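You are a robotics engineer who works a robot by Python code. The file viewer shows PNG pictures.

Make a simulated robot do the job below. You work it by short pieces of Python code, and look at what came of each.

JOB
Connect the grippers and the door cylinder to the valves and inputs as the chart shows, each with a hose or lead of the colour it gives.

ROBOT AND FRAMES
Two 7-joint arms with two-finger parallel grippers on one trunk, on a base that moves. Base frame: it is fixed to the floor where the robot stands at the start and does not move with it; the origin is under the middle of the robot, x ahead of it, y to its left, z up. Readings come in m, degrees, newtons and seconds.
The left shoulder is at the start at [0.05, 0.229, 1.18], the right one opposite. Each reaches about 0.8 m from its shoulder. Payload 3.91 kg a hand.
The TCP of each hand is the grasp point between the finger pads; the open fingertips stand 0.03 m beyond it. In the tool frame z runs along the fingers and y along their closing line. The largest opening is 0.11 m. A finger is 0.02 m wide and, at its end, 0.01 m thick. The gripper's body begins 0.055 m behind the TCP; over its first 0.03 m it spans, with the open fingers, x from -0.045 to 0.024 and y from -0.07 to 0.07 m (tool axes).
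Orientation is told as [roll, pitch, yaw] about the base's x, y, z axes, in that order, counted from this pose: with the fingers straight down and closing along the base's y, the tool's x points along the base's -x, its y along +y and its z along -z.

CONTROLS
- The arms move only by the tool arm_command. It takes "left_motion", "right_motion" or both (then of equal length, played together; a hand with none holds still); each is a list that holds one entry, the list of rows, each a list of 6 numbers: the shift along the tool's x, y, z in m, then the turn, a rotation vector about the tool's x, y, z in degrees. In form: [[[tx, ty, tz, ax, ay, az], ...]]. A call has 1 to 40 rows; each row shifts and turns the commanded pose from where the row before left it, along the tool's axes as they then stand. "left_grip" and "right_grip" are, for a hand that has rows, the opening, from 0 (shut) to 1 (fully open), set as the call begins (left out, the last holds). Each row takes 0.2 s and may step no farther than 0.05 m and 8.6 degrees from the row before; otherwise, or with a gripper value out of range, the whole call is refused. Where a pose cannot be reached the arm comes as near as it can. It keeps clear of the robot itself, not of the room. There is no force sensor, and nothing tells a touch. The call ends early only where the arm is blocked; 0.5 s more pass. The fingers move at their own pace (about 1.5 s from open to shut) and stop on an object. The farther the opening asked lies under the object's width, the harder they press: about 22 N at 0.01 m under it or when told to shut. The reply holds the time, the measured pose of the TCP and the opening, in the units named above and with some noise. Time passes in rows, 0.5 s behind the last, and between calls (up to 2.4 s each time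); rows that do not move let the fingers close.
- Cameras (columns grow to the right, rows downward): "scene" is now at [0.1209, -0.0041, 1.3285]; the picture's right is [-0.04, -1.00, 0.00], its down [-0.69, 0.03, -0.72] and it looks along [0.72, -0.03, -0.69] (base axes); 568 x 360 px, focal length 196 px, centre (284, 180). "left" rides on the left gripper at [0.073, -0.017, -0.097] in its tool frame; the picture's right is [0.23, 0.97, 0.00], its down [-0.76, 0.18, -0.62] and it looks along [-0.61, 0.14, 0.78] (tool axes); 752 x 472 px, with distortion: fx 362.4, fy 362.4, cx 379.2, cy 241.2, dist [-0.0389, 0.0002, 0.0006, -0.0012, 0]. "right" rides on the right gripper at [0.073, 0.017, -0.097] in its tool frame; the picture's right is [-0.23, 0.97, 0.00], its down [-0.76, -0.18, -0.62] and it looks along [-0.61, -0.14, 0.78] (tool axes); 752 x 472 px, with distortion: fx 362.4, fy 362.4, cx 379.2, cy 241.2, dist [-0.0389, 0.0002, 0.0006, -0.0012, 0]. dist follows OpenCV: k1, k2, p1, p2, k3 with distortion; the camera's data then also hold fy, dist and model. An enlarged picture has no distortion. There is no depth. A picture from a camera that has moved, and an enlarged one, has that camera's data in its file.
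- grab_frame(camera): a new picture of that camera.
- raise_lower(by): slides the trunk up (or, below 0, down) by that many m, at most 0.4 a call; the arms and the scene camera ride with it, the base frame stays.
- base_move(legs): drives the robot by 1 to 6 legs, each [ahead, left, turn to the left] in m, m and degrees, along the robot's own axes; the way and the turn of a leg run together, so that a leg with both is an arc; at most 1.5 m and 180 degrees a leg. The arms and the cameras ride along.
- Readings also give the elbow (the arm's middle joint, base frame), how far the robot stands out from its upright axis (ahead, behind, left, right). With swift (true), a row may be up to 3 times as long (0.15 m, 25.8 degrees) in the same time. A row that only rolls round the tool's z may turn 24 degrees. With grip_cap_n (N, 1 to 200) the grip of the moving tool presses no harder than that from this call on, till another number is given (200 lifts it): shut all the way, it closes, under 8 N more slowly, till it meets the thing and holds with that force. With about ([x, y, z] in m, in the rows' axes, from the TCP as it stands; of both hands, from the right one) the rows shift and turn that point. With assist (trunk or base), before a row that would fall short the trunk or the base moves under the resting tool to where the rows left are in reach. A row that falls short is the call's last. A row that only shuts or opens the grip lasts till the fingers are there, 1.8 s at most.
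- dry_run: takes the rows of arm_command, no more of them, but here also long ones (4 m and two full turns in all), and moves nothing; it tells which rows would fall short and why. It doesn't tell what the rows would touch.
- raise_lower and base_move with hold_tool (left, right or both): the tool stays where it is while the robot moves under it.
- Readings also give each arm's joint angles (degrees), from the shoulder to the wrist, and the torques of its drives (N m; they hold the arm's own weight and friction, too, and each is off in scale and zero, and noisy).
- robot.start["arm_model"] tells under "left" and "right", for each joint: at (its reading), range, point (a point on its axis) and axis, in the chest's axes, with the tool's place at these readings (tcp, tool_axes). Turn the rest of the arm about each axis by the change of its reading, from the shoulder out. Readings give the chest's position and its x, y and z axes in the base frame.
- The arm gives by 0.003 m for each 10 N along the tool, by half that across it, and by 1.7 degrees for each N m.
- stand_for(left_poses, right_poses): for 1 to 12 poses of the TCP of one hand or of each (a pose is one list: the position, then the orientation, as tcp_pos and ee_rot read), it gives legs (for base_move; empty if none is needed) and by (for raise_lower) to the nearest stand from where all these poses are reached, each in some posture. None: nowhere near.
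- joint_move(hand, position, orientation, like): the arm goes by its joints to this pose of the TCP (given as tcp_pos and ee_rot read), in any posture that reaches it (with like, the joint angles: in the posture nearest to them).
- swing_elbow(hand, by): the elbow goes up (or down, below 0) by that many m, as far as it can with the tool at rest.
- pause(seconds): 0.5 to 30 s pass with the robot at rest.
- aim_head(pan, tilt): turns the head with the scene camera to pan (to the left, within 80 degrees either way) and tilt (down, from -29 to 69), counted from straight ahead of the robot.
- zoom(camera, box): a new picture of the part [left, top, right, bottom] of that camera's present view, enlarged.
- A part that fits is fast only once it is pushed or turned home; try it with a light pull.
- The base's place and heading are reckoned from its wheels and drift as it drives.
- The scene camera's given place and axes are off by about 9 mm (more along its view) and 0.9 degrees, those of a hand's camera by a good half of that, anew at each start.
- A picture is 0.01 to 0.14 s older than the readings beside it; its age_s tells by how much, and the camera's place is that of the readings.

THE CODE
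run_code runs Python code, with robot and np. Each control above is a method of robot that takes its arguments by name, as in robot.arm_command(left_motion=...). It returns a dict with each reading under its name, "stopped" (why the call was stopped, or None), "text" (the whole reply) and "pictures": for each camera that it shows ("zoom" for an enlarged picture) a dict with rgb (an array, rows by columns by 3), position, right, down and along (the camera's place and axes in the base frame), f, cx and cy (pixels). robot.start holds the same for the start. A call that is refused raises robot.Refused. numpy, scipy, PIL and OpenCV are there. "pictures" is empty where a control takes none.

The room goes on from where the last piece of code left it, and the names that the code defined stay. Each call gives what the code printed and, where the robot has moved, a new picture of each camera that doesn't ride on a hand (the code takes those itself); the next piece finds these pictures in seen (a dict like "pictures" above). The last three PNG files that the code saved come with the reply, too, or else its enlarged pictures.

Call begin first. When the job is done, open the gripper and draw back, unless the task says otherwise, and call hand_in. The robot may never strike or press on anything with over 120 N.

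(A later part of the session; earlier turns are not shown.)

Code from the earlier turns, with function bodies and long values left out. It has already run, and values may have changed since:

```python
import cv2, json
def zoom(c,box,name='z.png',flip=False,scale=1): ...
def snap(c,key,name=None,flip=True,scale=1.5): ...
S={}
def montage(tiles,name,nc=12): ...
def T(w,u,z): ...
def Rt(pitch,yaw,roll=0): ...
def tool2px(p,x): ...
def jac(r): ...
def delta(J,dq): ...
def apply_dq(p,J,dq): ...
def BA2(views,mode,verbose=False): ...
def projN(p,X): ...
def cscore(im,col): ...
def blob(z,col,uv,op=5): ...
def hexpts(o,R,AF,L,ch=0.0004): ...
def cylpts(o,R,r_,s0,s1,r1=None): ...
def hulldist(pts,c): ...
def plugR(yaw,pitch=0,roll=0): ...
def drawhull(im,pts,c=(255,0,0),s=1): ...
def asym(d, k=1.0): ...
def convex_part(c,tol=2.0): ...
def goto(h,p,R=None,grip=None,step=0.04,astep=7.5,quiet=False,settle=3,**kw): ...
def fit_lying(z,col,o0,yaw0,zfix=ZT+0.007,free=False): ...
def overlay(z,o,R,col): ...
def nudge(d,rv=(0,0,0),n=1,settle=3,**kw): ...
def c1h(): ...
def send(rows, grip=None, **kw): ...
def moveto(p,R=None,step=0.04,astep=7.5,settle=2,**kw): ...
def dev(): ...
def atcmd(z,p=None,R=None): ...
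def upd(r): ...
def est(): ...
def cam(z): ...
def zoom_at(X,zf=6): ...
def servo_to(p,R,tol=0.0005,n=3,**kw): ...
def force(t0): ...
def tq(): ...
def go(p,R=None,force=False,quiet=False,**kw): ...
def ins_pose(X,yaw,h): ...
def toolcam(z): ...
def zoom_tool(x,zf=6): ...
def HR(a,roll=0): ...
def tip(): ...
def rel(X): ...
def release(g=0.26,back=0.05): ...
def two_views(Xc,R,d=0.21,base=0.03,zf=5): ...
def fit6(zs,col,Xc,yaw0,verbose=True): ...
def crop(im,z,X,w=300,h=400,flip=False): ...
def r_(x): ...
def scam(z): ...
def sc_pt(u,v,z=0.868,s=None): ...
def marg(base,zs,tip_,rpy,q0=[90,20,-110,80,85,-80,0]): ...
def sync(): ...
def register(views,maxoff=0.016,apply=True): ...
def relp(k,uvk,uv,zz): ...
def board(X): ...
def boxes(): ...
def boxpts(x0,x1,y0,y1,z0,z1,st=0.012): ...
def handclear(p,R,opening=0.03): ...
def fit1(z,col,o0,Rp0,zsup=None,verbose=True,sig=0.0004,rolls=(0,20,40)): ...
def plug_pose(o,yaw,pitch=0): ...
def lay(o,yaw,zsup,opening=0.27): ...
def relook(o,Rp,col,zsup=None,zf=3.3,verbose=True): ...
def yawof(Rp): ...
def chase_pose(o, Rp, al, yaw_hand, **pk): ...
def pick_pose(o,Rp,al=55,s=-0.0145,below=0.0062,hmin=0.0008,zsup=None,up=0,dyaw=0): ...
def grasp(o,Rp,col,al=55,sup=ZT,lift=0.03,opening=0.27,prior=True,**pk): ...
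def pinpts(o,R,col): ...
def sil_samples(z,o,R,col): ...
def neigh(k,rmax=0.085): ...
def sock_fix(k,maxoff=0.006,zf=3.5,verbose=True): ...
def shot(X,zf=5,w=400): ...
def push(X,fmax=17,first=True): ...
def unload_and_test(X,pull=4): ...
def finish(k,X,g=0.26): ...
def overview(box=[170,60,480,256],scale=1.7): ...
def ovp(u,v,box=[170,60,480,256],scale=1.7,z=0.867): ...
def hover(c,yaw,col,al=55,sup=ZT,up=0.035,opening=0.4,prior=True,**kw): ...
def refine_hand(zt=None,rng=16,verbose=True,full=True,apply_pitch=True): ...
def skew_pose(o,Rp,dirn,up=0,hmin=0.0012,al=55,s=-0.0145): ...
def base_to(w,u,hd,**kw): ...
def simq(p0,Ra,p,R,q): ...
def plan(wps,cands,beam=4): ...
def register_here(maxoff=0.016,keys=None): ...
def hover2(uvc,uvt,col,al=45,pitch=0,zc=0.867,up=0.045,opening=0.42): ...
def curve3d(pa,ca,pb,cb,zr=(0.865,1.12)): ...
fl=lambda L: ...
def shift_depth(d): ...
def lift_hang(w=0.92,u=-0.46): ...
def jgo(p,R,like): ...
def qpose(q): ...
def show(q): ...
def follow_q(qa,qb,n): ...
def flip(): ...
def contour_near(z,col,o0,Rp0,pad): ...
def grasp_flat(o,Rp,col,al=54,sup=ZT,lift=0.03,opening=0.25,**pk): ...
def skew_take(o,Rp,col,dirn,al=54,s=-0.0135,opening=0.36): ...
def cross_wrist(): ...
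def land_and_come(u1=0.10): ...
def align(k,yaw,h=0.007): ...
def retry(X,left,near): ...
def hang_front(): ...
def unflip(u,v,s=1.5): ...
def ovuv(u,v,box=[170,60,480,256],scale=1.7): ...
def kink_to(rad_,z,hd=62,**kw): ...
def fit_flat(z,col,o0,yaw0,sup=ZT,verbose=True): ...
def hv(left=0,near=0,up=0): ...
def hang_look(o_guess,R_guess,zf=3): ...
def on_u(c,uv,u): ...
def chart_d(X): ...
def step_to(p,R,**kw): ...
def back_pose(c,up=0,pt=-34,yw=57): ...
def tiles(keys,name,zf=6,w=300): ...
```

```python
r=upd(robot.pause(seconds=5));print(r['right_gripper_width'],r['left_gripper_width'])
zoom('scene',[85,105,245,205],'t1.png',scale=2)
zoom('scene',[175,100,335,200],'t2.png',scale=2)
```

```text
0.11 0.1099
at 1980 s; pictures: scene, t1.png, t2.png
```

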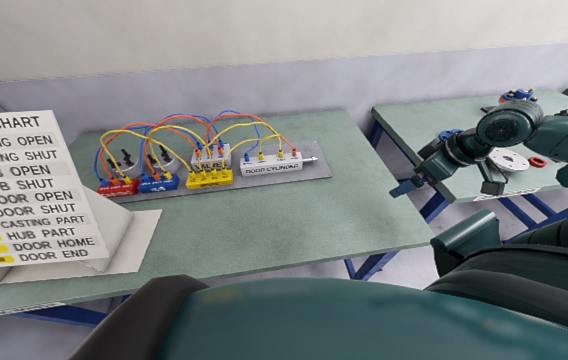

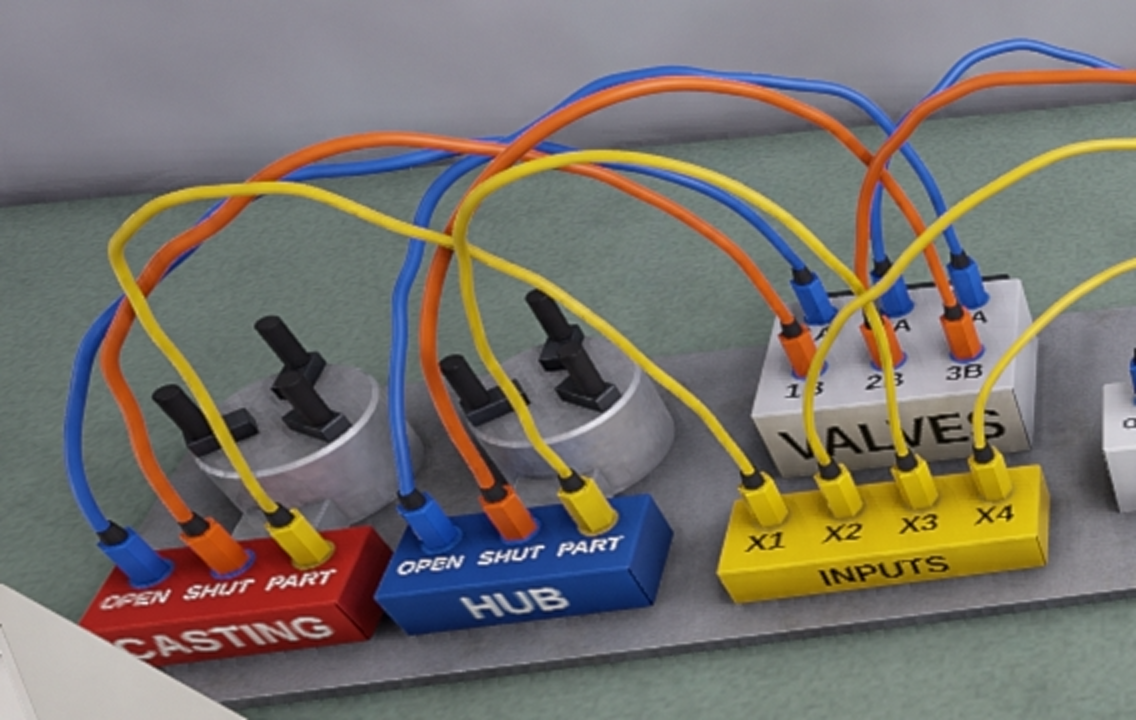

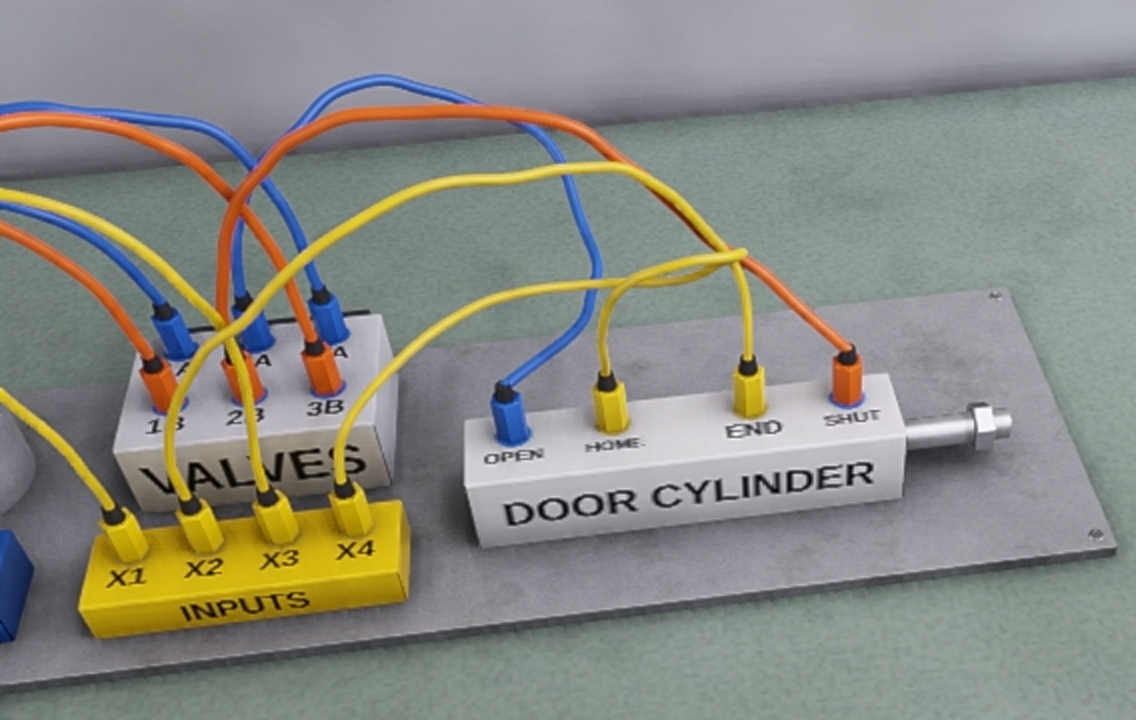

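Request:
hand_in()

```text
Handed in.
```

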